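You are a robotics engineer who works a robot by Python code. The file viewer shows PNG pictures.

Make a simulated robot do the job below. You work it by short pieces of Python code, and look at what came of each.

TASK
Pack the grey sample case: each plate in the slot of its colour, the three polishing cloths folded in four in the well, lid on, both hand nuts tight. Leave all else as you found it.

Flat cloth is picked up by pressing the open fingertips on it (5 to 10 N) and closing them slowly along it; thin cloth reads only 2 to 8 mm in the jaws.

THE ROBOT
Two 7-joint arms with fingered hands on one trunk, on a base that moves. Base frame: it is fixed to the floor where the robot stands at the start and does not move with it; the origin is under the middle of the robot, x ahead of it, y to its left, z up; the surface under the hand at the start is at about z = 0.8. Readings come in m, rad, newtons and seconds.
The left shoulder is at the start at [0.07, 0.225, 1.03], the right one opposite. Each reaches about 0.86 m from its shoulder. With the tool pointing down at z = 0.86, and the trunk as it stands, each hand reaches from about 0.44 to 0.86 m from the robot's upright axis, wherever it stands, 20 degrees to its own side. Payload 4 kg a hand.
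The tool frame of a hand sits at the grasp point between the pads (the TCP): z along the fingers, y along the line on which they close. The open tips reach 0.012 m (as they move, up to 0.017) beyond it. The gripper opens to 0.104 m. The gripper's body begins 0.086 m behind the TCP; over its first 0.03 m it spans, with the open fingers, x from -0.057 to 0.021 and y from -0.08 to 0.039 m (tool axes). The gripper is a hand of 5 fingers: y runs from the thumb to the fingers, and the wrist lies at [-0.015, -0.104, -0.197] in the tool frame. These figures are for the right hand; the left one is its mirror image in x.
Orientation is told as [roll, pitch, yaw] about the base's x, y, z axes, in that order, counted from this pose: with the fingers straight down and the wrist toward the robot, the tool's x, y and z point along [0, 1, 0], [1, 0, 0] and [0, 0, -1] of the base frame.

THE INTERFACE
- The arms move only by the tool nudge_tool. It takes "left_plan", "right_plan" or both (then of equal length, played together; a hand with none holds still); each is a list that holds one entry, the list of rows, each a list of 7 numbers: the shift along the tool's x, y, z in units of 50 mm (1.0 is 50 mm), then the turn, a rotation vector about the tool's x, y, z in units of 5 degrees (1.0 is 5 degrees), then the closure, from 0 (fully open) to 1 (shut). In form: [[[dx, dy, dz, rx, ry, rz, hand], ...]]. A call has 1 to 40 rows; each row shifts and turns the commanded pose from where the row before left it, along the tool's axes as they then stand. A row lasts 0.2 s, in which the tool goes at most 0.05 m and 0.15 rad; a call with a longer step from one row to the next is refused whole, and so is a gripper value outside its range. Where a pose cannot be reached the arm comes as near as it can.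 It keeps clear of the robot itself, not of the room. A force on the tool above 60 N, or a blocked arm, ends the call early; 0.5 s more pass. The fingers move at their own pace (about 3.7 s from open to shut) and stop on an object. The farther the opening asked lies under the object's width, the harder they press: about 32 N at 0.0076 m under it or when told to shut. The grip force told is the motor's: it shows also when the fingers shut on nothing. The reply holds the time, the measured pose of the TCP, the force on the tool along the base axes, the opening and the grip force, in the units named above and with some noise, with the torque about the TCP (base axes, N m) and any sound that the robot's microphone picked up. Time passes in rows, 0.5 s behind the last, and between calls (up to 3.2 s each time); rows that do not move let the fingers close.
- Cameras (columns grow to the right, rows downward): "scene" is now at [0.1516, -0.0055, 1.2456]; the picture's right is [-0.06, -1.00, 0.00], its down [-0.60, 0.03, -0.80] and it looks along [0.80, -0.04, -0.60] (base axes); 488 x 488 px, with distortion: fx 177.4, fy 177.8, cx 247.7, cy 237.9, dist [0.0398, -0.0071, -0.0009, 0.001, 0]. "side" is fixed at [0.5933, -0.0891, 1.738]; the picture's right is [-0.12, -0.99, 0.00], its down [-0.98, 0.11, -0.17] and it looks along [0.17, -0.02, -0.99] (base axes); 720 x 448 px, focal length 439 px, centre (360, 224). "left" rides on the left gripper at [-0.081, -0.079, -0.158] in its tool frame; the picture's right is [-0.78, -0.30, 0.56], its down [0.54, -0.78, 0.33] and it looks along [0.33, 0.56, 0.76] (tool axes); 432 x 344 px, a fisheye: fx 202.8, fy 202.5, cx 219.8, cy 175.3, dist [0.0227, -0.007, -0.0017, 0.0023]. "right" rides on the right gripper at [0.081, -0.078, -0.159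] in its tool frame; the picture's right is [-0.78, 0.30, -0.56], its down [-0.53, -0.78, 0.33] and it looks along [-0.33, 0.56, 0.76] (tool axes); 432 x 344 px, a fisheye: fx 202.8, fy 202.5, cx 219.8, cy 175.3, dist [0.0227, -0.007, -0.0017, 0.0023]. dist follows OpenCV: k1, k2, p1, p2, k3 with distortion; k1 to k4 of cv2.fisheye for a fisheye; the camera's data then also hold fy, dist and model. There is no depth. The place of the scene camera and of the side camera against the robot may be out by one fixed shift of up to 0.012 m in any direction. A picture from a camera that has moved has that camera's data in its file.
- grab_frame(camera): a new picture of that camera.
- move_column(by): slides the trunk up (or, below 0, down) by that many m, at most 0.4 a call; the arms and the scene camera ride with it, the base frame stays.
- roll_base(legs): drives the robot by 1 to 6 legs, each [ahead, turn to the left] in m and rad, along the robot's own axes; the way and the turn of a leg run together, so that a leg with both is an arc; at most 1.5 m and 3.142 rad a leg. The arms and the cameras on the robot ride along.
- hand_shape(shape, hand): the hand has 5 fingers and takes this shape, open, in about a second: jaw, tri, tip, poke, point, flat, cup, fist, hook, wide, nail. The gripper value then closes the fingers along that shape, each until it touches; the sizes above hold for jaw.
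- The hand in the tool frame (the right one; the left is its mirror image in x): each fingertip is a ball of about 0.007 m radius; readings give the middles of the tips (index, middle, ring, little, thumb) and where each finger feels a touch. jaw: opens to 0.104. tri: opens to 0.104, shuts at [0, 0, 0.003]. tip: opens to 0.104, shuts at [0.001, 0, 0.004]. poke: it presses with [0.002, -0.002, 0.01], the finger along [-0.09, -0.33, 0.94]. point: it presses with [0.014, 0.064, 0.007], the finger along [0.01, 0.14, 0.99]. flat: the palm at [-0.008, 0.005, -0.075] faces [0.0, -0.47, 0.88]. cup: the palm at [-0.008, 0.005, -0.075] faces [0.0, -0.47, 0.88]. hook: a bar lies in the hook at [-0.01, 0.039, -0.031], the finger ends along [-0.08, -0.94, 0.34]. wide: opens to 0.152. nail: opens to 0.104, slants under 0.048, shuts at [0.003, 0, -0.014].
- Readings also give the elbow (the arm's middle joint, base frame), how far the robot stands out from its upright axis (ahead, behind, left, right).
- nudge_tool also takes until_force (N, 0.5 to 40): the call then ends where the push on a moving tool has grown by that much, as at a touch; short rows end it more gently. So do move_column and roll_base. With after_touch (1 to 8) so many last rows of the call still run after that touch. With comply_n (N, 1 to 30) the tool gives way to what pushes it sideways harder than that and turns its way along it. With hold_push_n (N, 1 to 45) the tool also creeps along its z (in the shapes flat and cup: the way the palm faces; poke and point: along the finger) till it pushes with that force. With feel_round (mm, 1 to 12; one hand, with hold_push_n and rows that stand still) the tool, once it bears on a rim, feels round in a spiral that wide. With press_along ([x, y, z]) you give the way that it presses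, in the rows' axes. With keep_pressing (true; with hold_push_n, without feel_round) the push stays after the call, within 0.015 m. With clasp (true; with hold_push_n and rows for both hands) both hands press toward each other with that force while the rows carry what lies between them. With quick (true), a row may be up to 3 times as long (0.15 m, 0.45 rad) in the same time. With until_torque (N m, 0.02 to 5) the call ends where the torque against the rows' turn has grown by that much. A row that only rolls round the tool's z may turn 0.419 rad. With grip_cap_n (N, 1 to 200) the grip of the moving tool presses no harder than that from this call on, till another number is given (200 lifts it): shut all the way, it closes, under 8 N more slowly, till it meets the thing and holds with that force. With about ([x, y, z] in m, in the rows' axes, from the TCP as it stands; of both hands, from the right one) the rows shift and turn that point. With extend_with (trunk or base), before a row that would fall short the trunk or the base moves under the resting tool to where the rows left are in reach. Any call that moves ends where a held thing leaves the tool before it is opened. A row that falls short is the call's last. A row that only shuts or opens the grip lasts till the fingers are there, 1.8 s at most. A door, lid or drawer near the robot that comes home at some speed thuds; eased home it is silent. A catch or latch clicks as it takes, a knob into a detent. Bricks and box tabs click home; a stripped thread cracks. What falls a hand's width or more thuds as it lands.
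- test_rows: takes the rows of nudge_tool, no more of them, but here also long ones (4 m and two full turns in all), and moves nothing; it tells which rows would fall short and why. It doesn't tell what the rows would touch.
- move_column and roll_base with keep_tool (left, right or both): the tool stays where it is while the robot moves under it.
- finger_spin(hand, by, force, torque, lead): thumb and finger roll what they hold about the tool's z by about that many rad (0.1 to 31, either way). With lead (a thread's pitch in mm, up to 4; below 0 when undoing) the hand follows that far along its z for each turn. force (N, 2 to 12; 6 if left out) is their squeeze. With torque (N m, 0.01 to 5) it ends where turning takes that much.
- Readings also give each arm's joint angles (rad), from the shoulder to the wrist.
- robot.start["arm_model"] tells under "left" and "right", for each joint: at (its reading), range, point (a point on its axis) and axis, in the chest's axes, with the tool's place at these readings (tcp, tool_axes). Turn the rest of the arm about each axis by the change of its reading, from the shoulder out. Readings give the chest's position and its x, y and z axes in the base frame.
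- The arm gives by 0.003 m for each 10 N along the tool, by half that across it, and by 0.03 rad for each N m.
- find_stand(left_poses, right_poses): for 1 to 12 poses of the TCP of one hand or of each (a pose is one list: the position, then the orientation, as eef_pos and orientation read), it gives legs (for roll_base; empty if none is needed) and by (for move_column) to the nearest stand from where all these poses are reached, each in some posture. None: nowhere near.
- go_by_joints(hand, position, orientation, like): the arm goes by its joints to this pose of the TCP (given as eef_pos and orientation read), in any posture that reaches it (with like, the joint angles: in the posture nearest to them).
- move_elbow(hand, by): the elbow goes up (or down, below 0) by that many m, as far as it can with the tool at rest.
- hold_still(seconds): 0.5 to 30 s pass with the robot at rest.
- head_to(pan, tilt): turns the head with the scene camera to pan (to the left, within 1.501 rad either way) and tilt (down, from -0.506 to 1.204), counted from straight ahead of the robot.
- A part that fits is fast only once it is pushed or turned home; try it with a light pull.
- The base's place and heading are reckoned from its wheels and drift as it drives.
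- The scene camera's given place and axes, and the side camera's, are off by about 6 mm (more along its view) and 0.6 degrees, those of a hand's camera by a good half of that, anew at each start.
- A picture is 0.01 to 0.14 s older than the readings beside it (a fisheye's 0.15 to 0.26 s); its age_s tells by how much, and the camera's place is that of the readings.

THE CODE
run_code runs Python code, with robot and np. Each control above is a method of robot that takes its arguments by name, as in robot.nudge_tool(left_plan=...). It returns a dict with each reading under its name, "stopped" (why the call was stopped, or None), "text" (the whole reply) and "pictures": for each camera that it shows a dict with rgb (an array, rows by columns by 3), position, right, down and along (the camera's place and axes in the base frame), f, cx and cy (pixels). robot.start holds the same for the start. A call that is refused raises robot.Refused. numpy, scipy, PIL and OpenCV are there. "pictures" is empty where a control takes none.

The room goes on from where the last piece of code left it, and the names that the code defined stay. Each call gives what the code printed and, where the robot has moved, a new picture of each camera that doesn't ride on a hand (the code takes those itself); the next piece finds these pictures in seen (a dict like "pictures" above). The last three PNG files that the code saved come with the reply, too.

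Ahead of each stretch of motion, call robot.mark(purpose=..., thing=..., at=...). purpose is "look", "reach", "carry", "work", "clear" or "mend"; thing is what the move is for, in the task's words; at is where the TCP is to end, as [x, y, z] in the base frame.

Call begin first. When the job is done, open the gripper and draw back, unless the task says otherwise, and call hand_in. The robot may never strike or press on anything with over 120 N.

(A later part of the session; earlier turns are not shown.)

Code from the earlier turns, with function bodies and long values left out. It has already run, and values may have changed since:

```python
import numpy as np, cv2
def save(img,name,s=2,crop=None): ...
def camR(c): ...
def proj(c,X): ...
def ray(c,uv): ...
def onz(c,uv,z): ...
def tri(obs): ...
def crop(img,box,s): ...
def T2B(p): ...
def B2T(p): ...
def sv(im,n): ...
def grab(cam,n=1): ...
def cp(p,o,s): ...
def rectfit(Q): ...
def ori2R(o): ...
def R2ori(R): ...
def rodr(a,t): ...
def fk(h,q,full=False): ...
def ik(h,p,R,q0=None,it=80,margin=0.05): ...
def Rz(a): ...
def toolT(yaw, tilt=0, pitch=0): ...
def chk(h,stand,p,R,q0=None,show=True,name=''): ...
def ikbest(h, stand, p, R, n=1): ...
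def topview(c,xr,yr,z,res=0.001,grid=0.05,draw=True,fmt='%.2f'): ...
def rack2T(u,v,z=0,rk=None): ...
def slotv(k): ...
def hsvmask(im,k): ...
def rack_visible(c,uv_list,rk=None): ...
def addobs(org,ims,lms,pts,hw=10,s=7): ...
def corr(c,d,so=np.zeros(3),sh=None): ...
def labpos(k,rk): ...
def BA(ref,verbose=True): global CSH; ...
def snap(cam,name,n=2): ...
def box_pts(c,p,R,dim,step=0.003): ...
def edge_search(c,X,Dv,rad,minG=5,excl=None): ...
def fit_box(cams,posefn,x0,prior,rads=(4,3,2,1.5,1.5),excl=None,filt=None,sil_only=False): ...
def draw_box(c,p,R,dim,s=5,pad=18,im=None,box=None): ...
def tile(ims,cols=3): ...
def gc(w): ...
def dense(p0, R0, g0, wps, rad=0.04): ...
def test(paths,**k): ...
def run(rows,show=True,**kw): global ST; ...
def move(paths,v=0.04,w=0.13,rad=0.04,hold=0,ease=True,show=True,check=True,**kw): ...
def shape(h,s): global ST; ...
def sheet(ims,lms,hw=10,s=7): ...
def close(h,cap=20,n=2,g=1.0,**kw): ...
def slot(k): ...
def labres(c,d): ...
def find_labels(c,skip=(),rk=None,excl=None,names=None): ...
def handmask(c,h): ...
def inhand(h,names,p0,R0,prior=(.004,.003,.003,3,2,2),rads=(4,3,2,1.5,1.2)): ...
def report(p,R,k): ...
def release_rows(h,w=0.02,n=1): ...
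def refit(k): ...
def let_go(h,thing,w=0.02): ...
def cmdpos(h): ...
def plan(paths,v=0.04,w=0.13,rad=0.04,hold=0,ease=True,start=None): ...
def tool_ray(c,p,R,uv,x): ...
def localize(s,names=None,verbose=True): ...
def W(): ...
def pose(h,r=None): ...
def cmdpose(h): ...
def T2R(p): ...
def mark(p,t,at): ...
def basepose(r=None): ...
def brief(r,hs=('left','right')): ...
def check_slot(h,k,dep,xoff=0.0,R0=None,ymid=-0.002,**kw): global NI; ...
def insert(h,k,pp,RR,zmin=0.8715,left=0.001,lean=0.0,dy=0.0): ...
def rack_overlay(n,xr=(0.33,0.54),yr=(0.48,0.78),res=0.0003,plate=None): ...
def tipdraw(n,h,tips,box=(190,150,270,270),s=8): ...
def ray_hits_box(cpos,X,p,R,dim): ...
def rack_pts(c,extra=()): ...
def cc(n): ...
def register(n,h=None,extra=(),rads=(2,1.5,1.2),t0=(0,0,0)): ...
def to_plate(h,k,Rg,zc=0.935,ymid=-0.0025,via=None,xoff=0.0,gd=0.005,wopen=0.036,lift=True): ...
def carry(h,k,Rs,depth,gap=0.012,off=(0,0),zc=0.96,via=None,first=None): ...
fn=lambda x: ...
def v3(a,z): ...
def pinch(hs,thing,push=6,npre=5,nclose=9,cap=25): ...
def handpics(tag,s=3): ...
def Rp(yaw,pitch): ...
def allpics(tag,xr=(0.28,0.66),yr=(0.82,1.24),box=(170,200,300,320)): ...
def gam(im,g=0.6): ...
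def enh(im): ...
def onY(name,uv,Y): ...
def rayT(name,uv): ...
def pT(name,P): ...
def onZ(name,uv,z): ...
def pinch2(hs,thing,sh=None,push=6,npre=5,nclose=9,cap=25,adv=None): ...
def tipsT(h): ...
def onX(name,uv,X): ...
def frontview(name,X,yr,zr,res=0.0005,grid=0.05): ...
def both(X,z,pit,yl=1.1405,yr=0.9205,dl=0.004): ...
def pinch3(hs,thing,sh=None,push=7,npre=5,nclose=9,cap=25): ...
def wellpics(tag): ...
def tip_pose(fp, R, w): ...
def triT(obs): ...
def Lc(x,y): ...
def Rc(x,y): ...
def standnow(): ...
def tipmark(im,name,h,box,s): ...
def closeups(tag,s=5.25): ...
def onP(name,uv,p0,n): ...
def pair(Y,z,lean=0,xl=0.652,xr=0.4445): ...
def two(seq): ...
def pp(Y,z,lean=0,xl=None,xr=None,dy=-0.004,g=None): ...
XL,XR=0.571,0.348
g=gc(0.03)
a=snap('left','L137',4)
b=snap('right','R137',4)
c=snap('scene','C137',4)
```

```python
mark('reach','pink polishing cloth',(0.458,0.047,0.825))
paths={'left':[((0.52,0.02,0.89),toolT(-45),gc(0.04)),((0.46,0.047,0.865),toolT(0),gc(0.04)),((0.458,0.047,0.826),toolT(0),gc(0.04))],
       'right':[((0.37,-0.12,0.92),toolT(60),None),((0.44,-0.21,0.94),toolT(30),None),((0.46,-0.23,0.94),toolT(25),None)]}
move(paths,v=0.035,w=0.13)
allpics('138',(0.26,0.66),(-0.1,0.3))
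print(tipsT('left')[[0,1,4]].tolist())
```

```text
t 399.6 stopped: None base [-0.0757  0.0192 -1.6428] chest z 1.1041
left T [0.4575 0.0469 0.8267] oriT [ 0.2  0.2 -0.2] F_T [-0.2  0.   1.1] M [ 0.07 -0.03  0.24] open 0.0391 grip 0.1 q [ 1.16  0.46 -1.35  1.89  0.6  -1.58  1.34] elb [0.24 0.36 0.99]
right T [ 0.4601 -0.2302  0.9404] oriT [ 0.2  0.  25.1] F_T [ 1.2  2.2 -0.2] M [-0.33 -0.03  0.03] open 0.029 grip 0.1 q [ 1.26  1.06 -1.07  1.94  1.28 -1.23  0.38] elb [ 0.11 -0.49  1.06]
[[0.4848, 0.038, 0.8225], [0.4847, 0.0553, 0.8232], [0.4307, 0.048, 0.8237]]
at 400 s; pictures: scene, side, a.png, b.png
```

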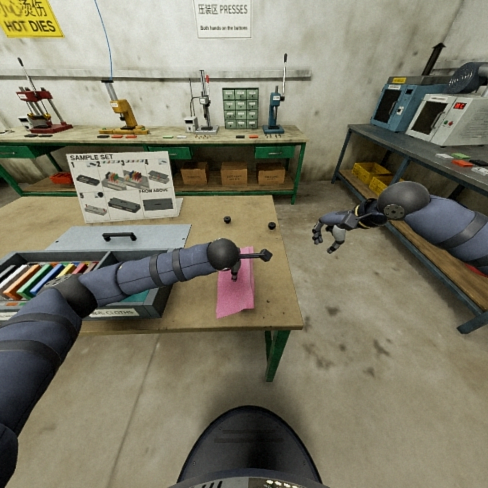

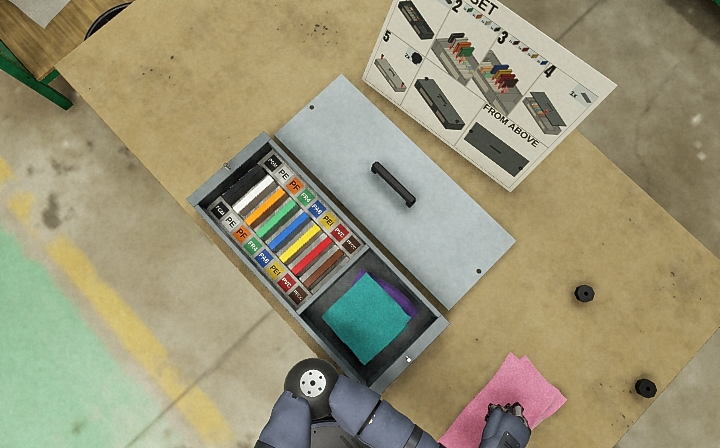

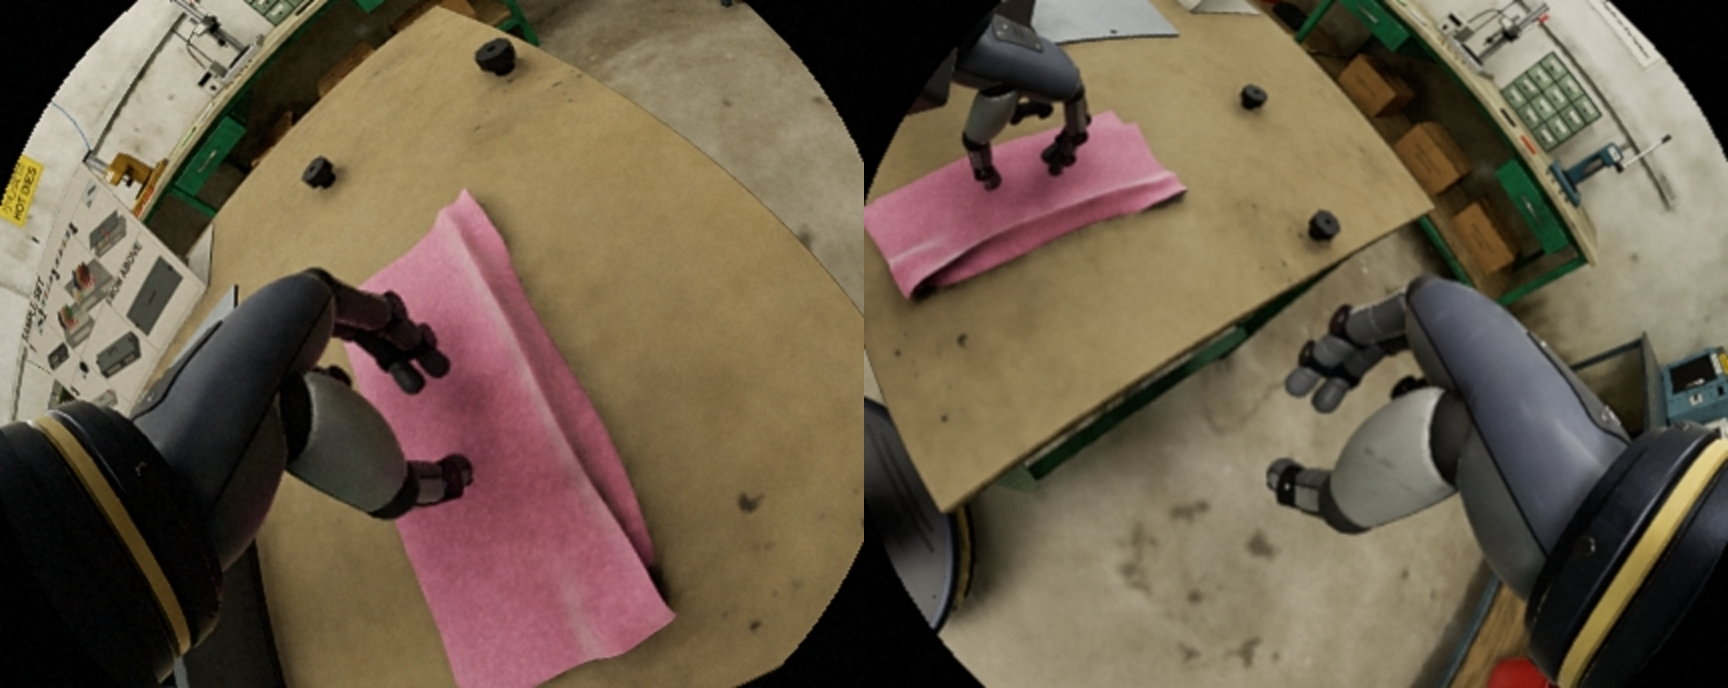

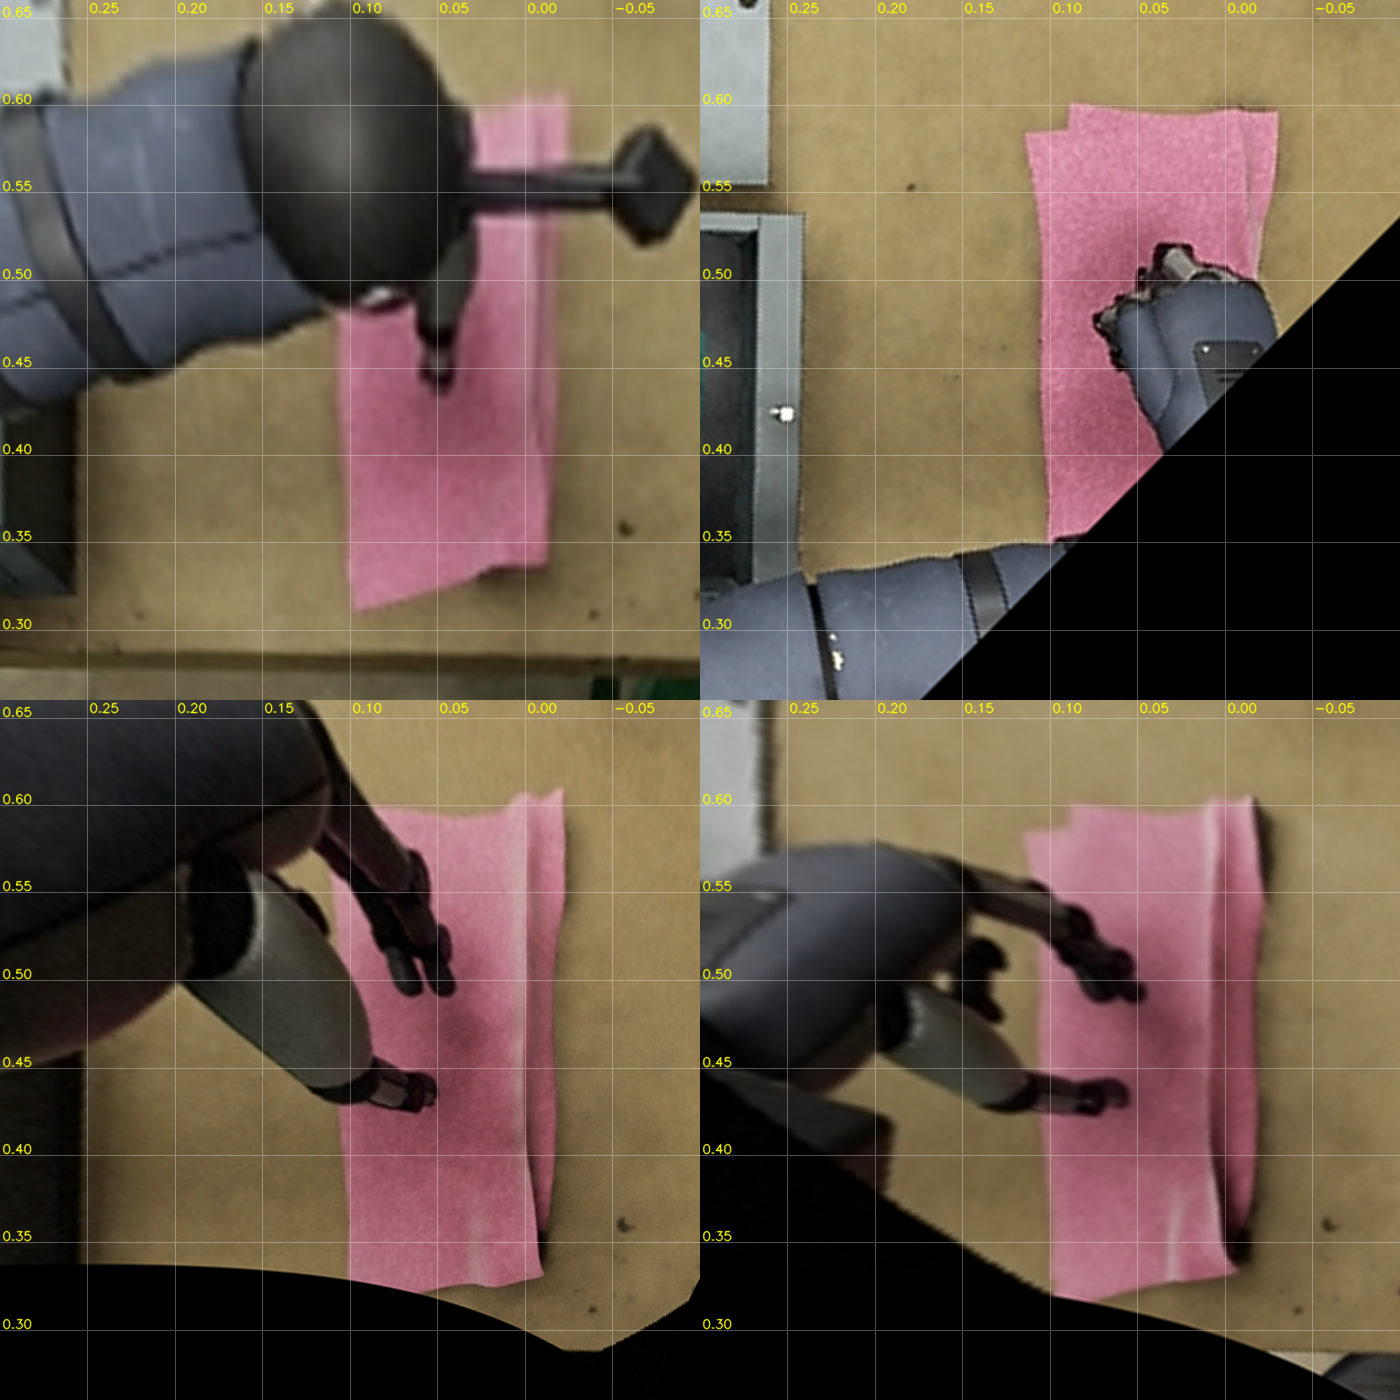

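```python
pinch3(('left',),'pink polishing cloth',sh={'left':(0.0,-0.002,-0.009)},push=8,npre=6,nclose=8)
allpics('139',(0.26,0.66),(-0.1,0.3))
```

```text
t 404.7 stopped: None base [-0.0757  0.0192 -1.6428] chest z 1.1041
left T [0.4588 0.0441 0.8137] oriT [-0.1 -0.4 -0.2] F_T [ 0.4 -1.8  7.8] M [ 0.15 -0.1   0.18] open 0.0 grip 25.3 q [ 1.13  0.45 -1.36  1.88  0.56 -1.56  1.35] elb [0.24 0.36 0.98]
  > left_mean force: [-0.61, 0.01, 7.33]
  > right_mean force: [2.71, 0.49, -0.35]
left [[0.463, 0.0354, 0.8092], [0.4633, 0.054, 0.81], [0.4486, 0.044, 0.8102]]
at 405 s; pictures: scene, side, a.png, b.png
```

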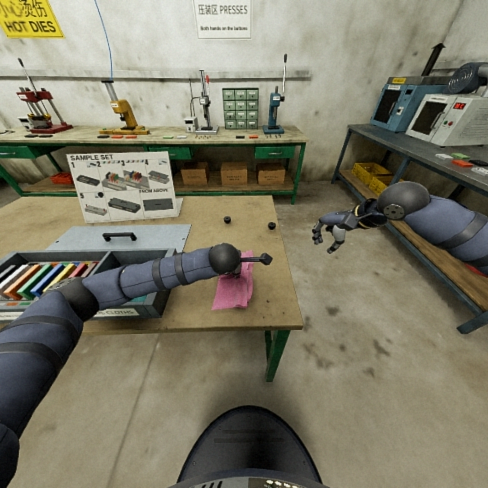

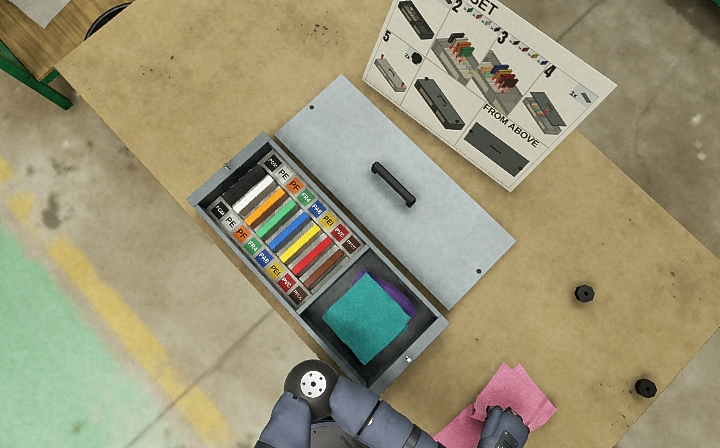

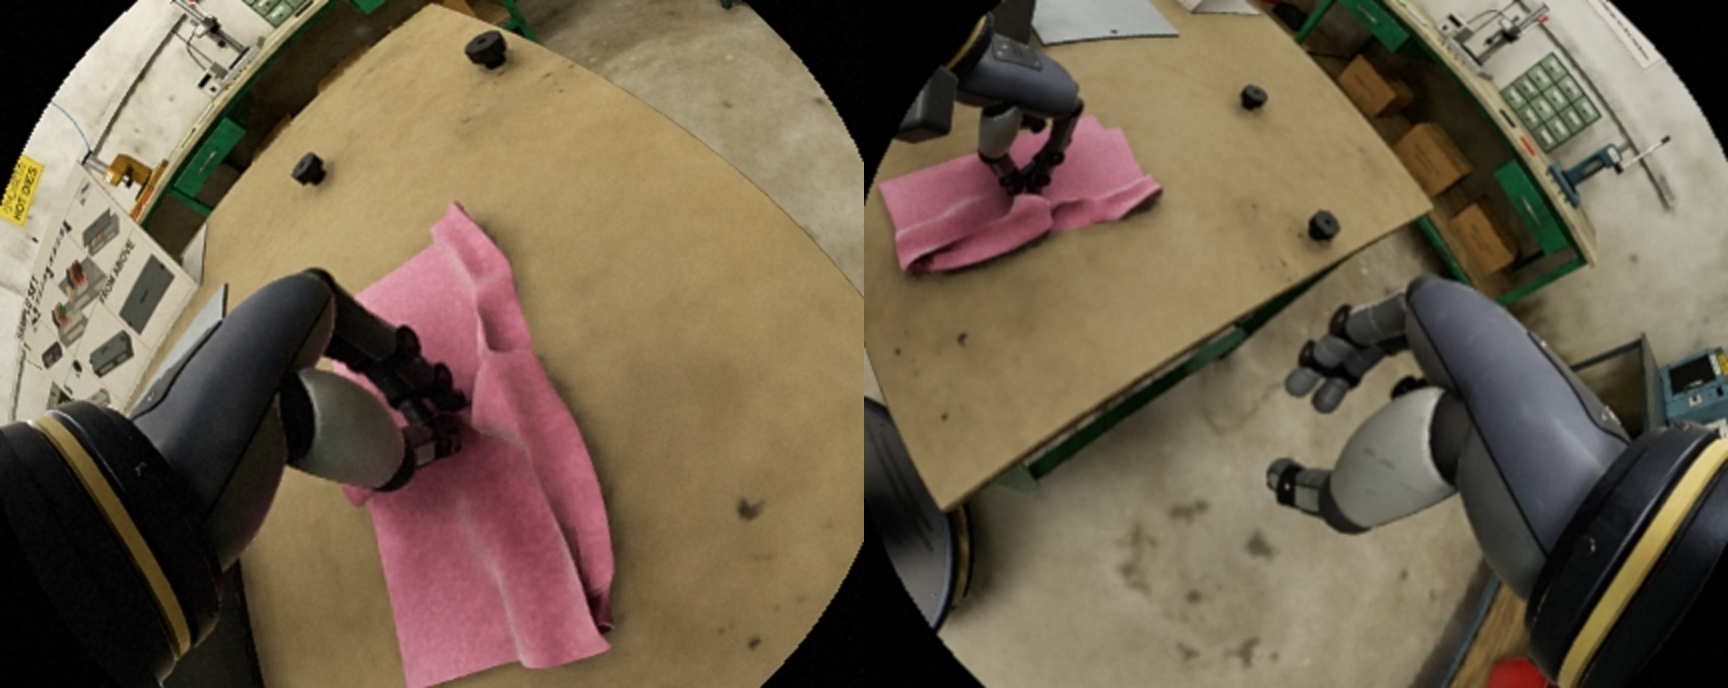

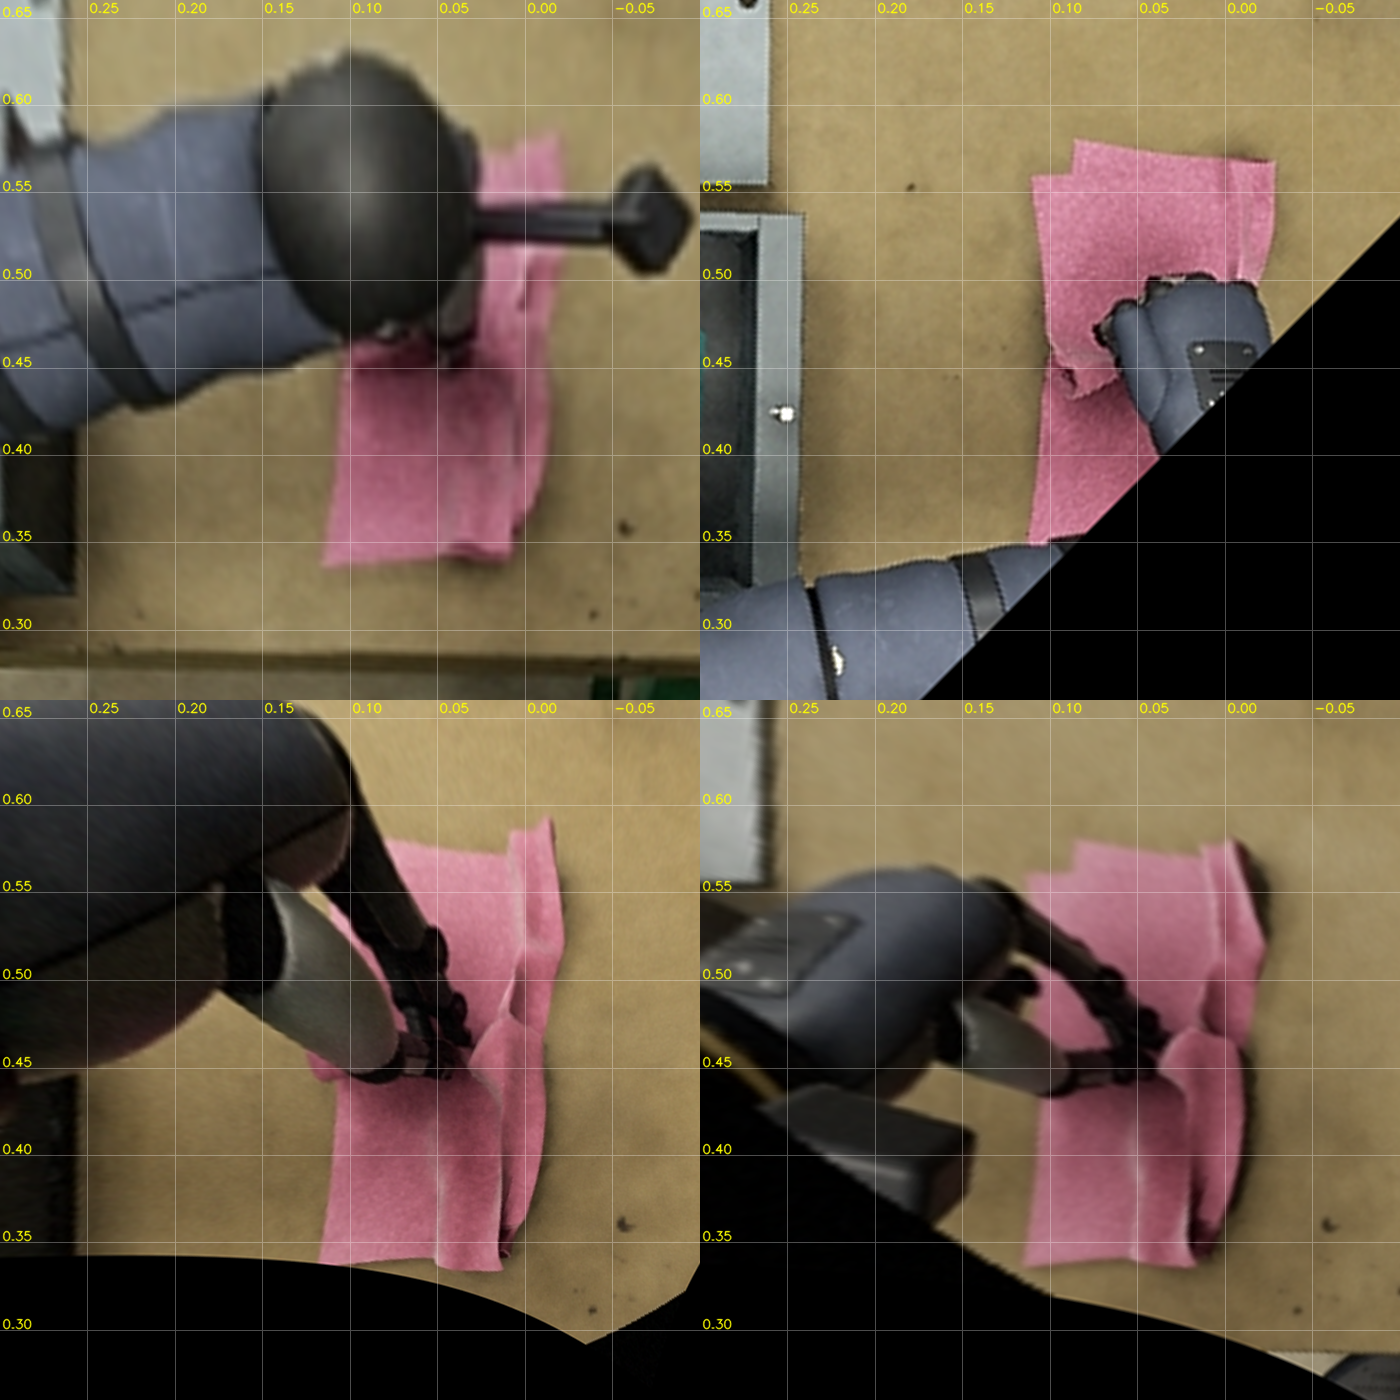

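```python
mark('carry','pink polishing cloth',(0.50,0.09,1.04))
move({'left':[((0.4588,0.044,0.86),toolT(0),None),((0.462,0.047,0.97),toolT(0),None),((0.50,0.09,1.04),toolT(0),None)]},v=0.018)
allpics('140',(0.26,0.66),(-0.1,0.3))
sv(np.hstack([crop(cc('C140')['rgb'],(170,170,290,310),6),crop(cc('R140')['rgb'],(0,0,160,140),6)]),'c.png')
```

```text
t 408.3 stopped: None base [-0.0757  0.0192 -1.6428] chest z 1.1044
left T [0.5008 0.0901 1.0398] oriT [ 0.   0.  -0.2] F_T [-0.7  1.1  1.4] M [-0.17 -0.15  0.01] open 0.0 grip 25.1 q [ 1.51  0.46 -1.07  1.75  0.96 -1.79  1.07] elb [0.26 0.37 1.1 ]
at 409 s; pictures: scene, side, a.png, b.png, c.png
```

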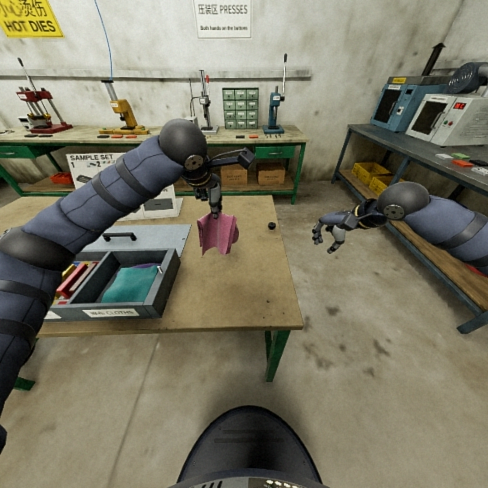

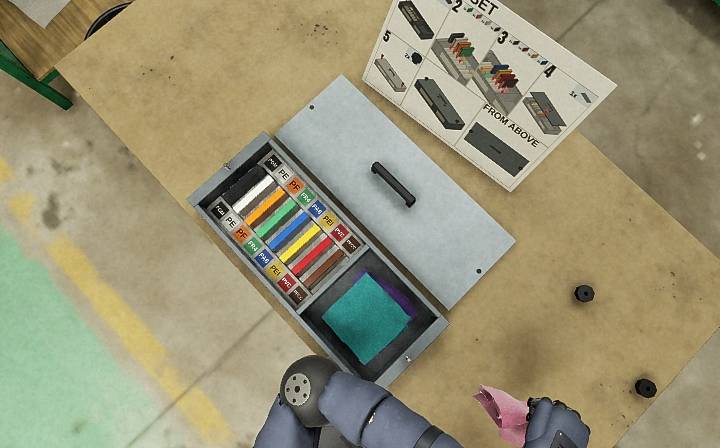

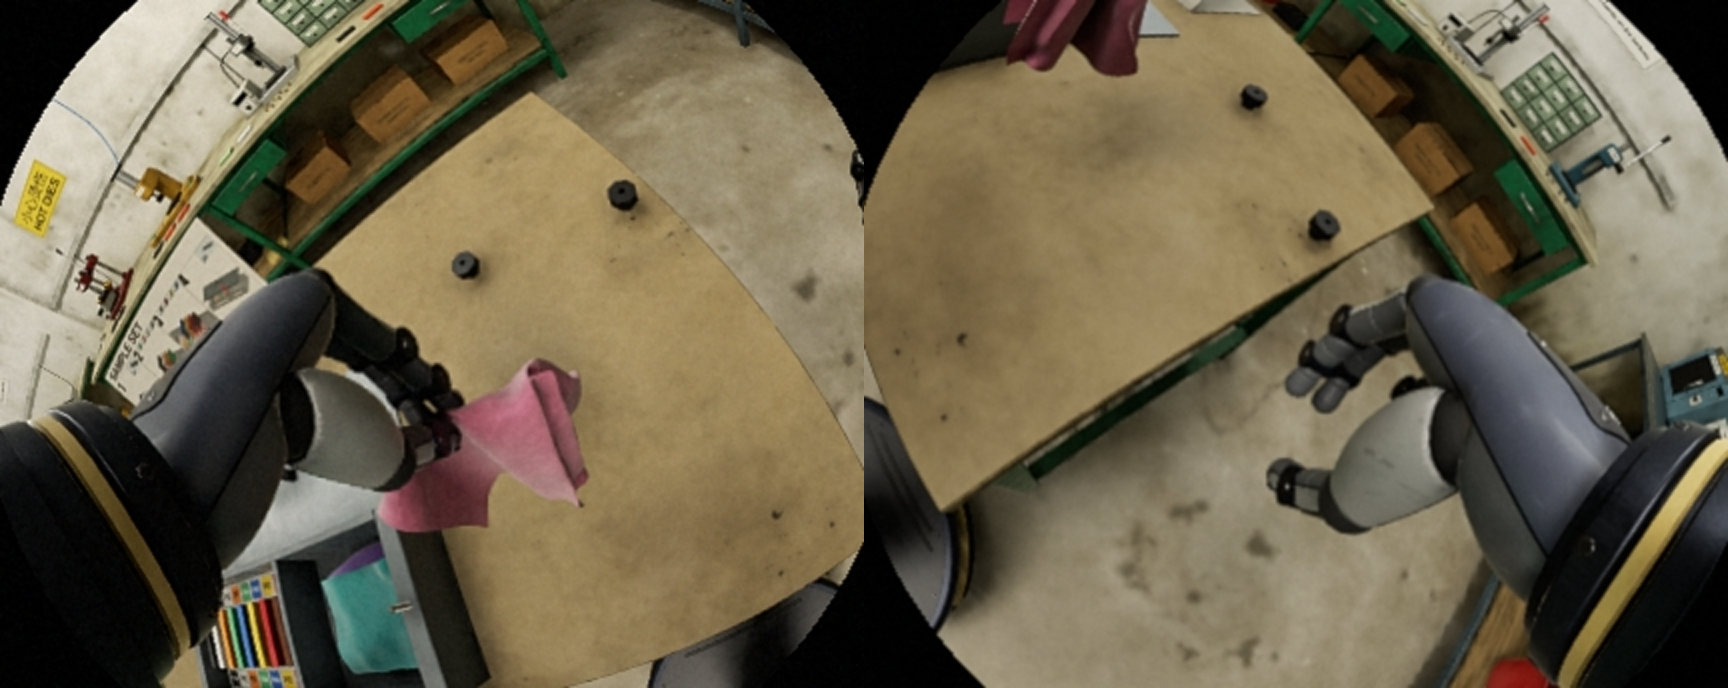

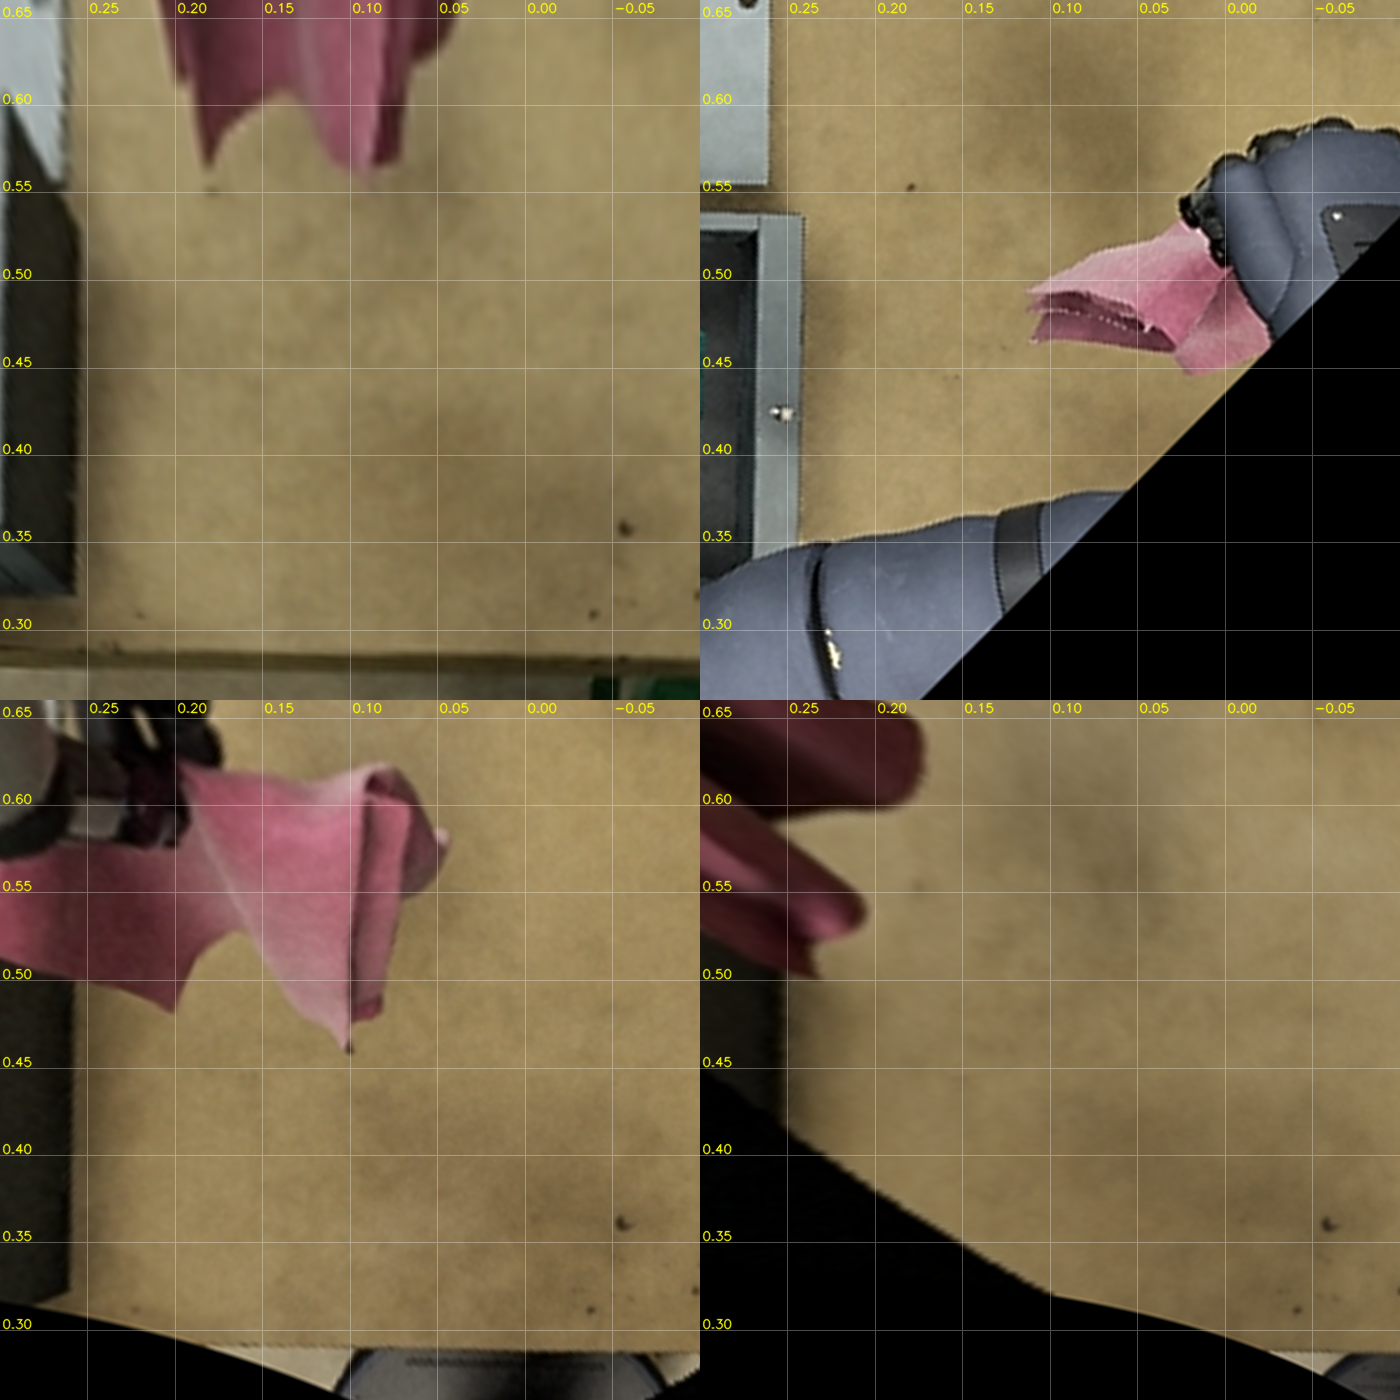

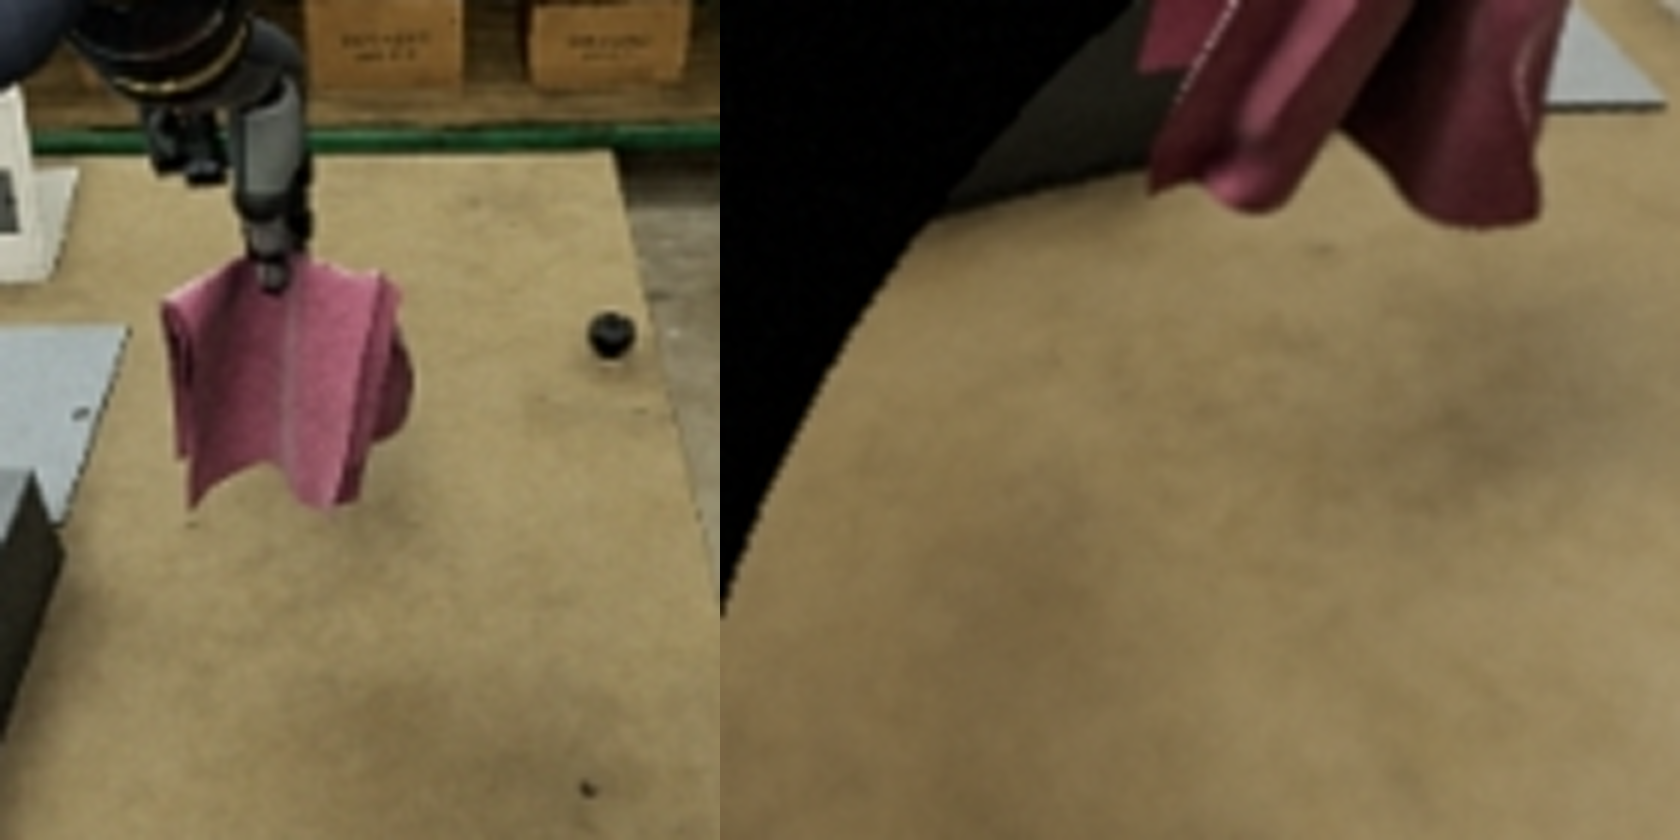

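```python
Y=0.374
p1={'left':[((0.575,0.22,1.04),toolT(0),None),((0.594,Y-0.01,1.015),toolT(0),None),((0.594,Y,0.947),toolT(0),None)]}
p2={'left':[((0.545,Y,0.912),toolT(0,0,-5),None),((0.455,Y,0.897),toolT(0,0,-8),None),((0.42,Y,0.888),toolT(0,0,-6),None),((0.382,Y,0.882),toolT(0,0,-3),None)]}
print(test({'left':p1['left']+p2['left']}))
mark('carry','pink polishing cloth',(0.382,Y,0.882))
move(p1,v=0.022)
wellpics('141')
```

```text
17 rows; every row is in reach
True
t 413.3 stopped: None base [-0.0757  0.0192 -1.6428] chest z 1.1041
left T [0.5938 0.3737 0.9464] oriT [ 0.   0.  -0.3] F_T [ 0.4 -0.2  1.4] M [-0.03  0.02  0.21] open 0.0 grip 25.7 q [ 1.27  0.92 -0.97  1.4   1.07 -1.29  0.4 ] elb [0.17 0.49 1.05]
at 413 s; pictures: scene, side, a.png
```

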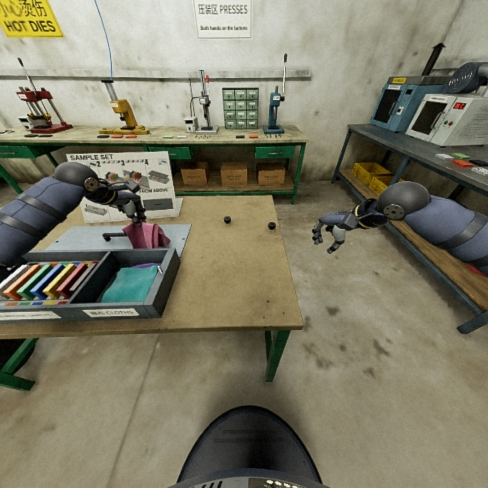

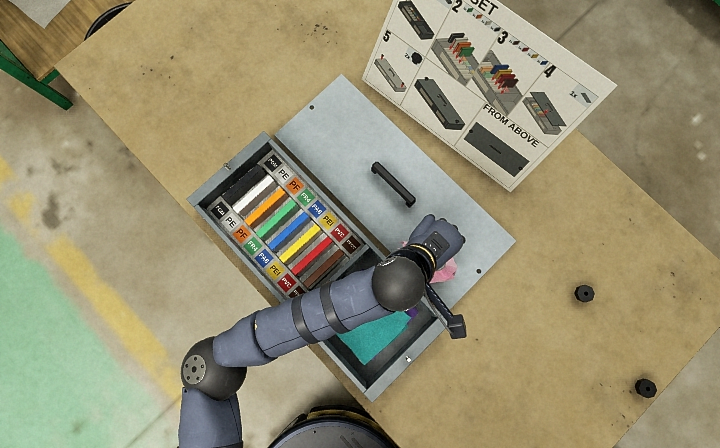

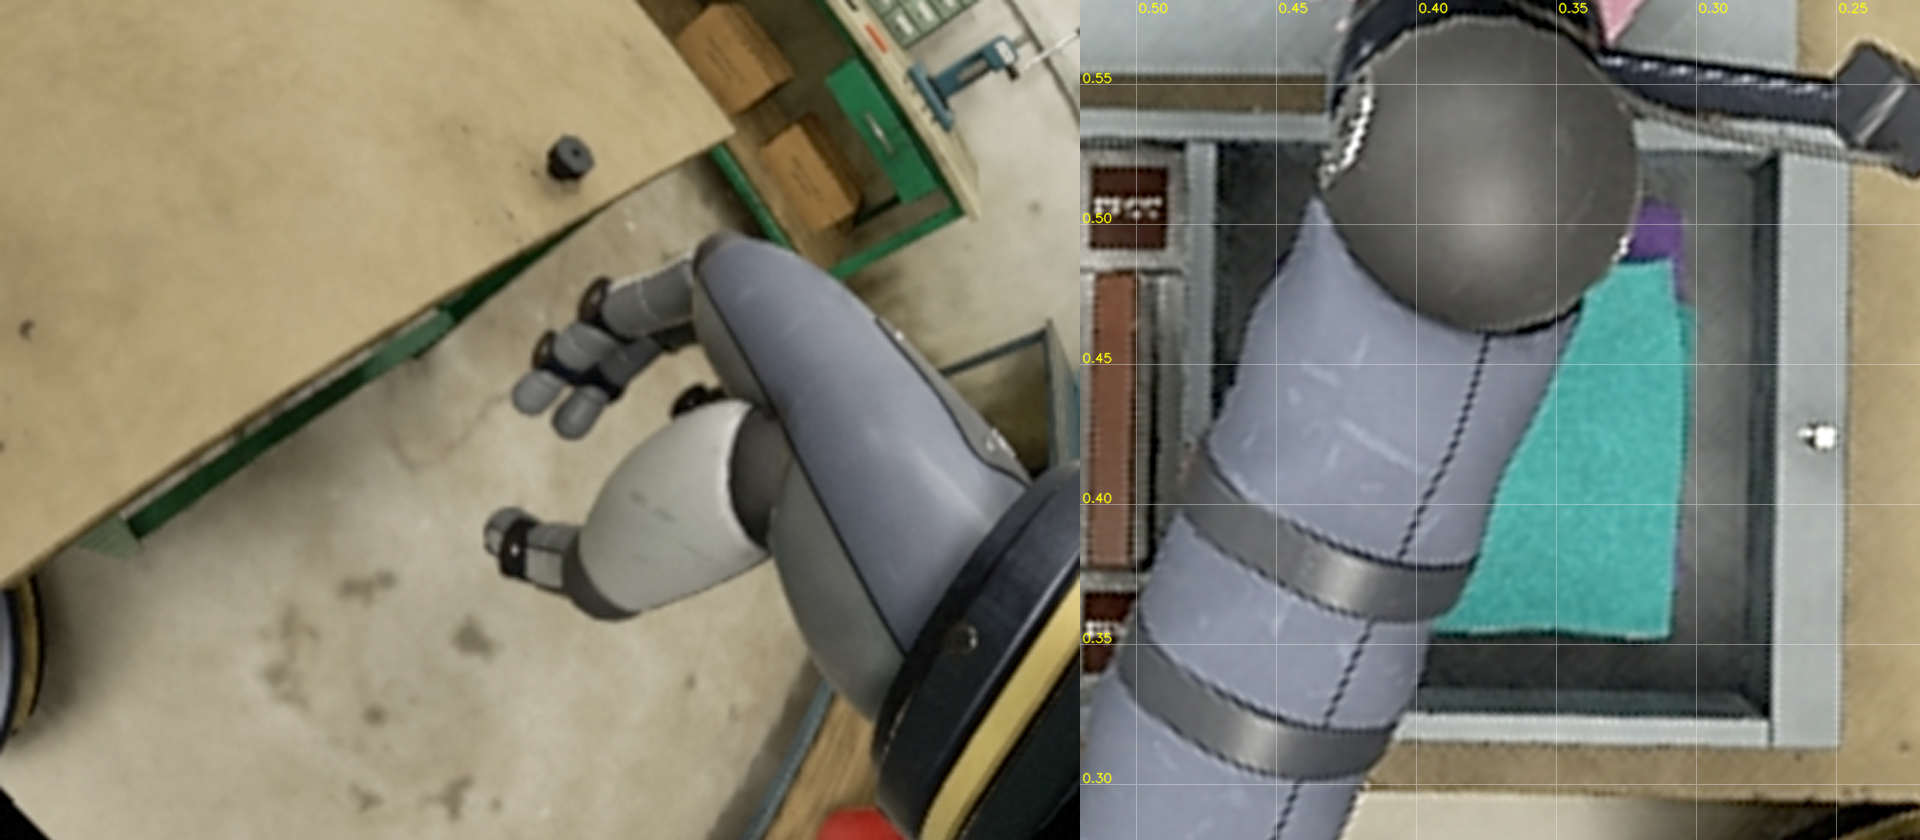

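```python
def wellpicsL(tag):
    a=snap('left','L'+tag,3); s=snap('side','S'+tag,3); c=snap('scene','C'+tag,3)
    sv(np.hstack([gam(crop(a['rgb'],(100,84,400,344),3),0.75),topview(s,(0.28,0.62),(0.22,0.52),0.85,0.34/780,0.05)[:780]]),'a.png')
    sv(gam(crop(c['rgb'],(70,200,210,330),7),0.8),'b.png')
wellpicsL('141')
```

```text
at 414 s; pictures: a.png, b.png
```

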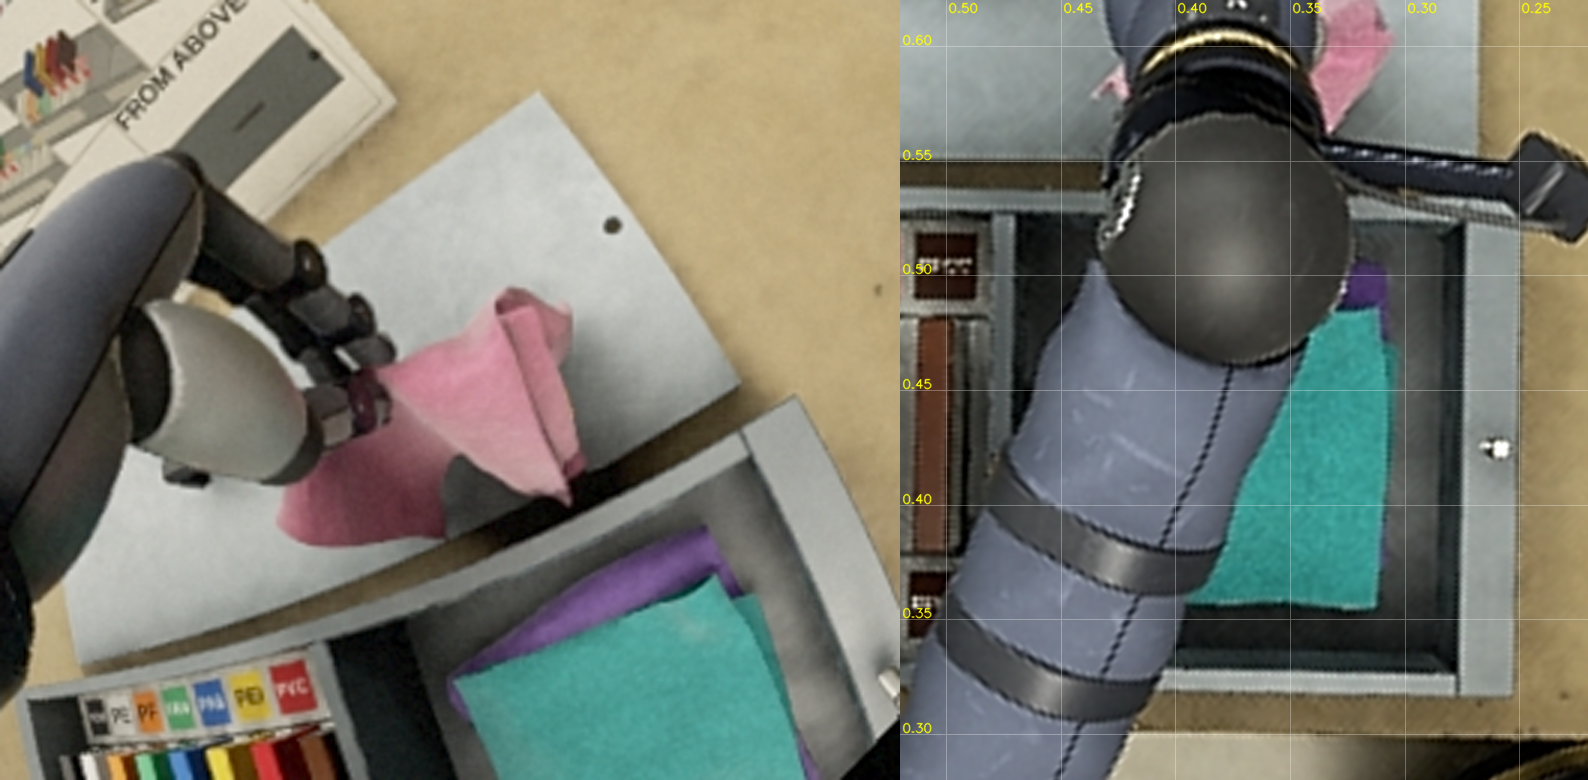

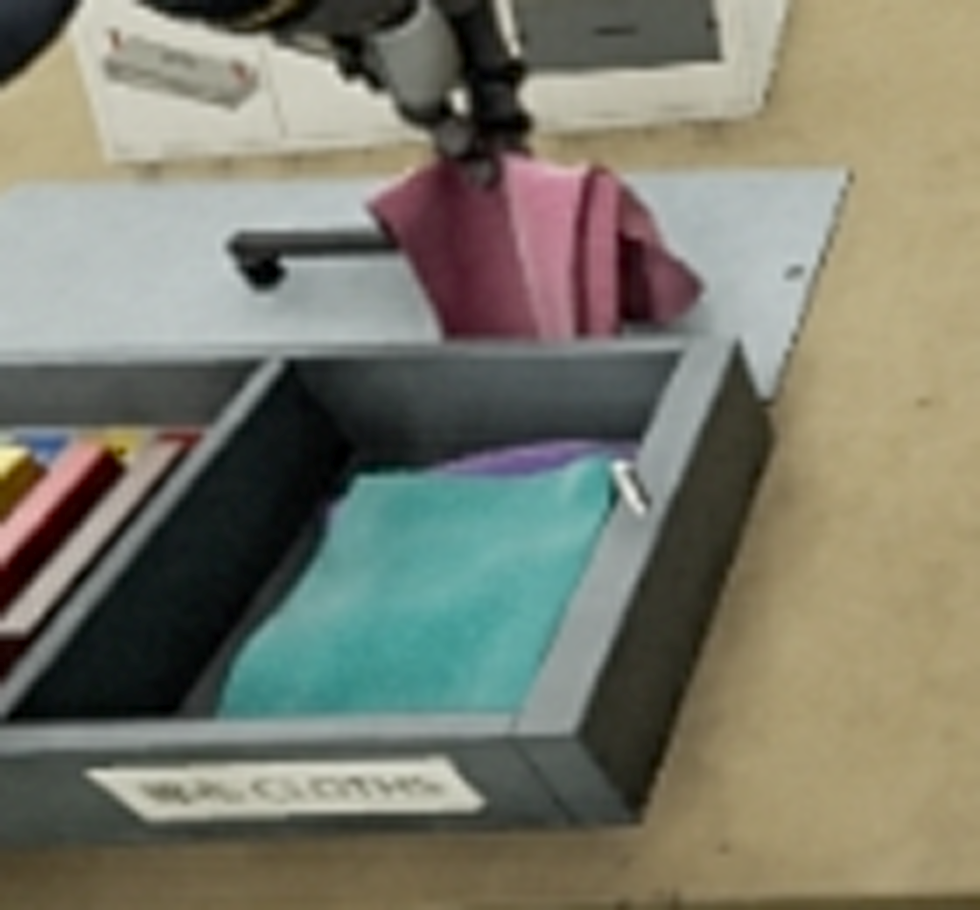

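```python
mark('carry','pink polishing cloth',(0.382,Y,0.882))
move(p2,v=0.012,rad=0.02)
wellpicsL('142')
```

```text
t 418.7 stopped: None base [-0.0757  0.0192 -1.6428] chest z 1.1041
left T [0.382  0.3744 0.8817] oriT [ 0.1 -3.1  0.2] F_T [ 0.4  1.1 -0.3] M [-0.13 -0.12 -0.03] open 0.0 grip 25.2 q [ 0.84  1.6  -0.96  2.26  0.97 -0.96  0.9 ] elb [-0.02  0.57  1.11]
at 419 s; pictures: scene, side, a.png, b.png
```

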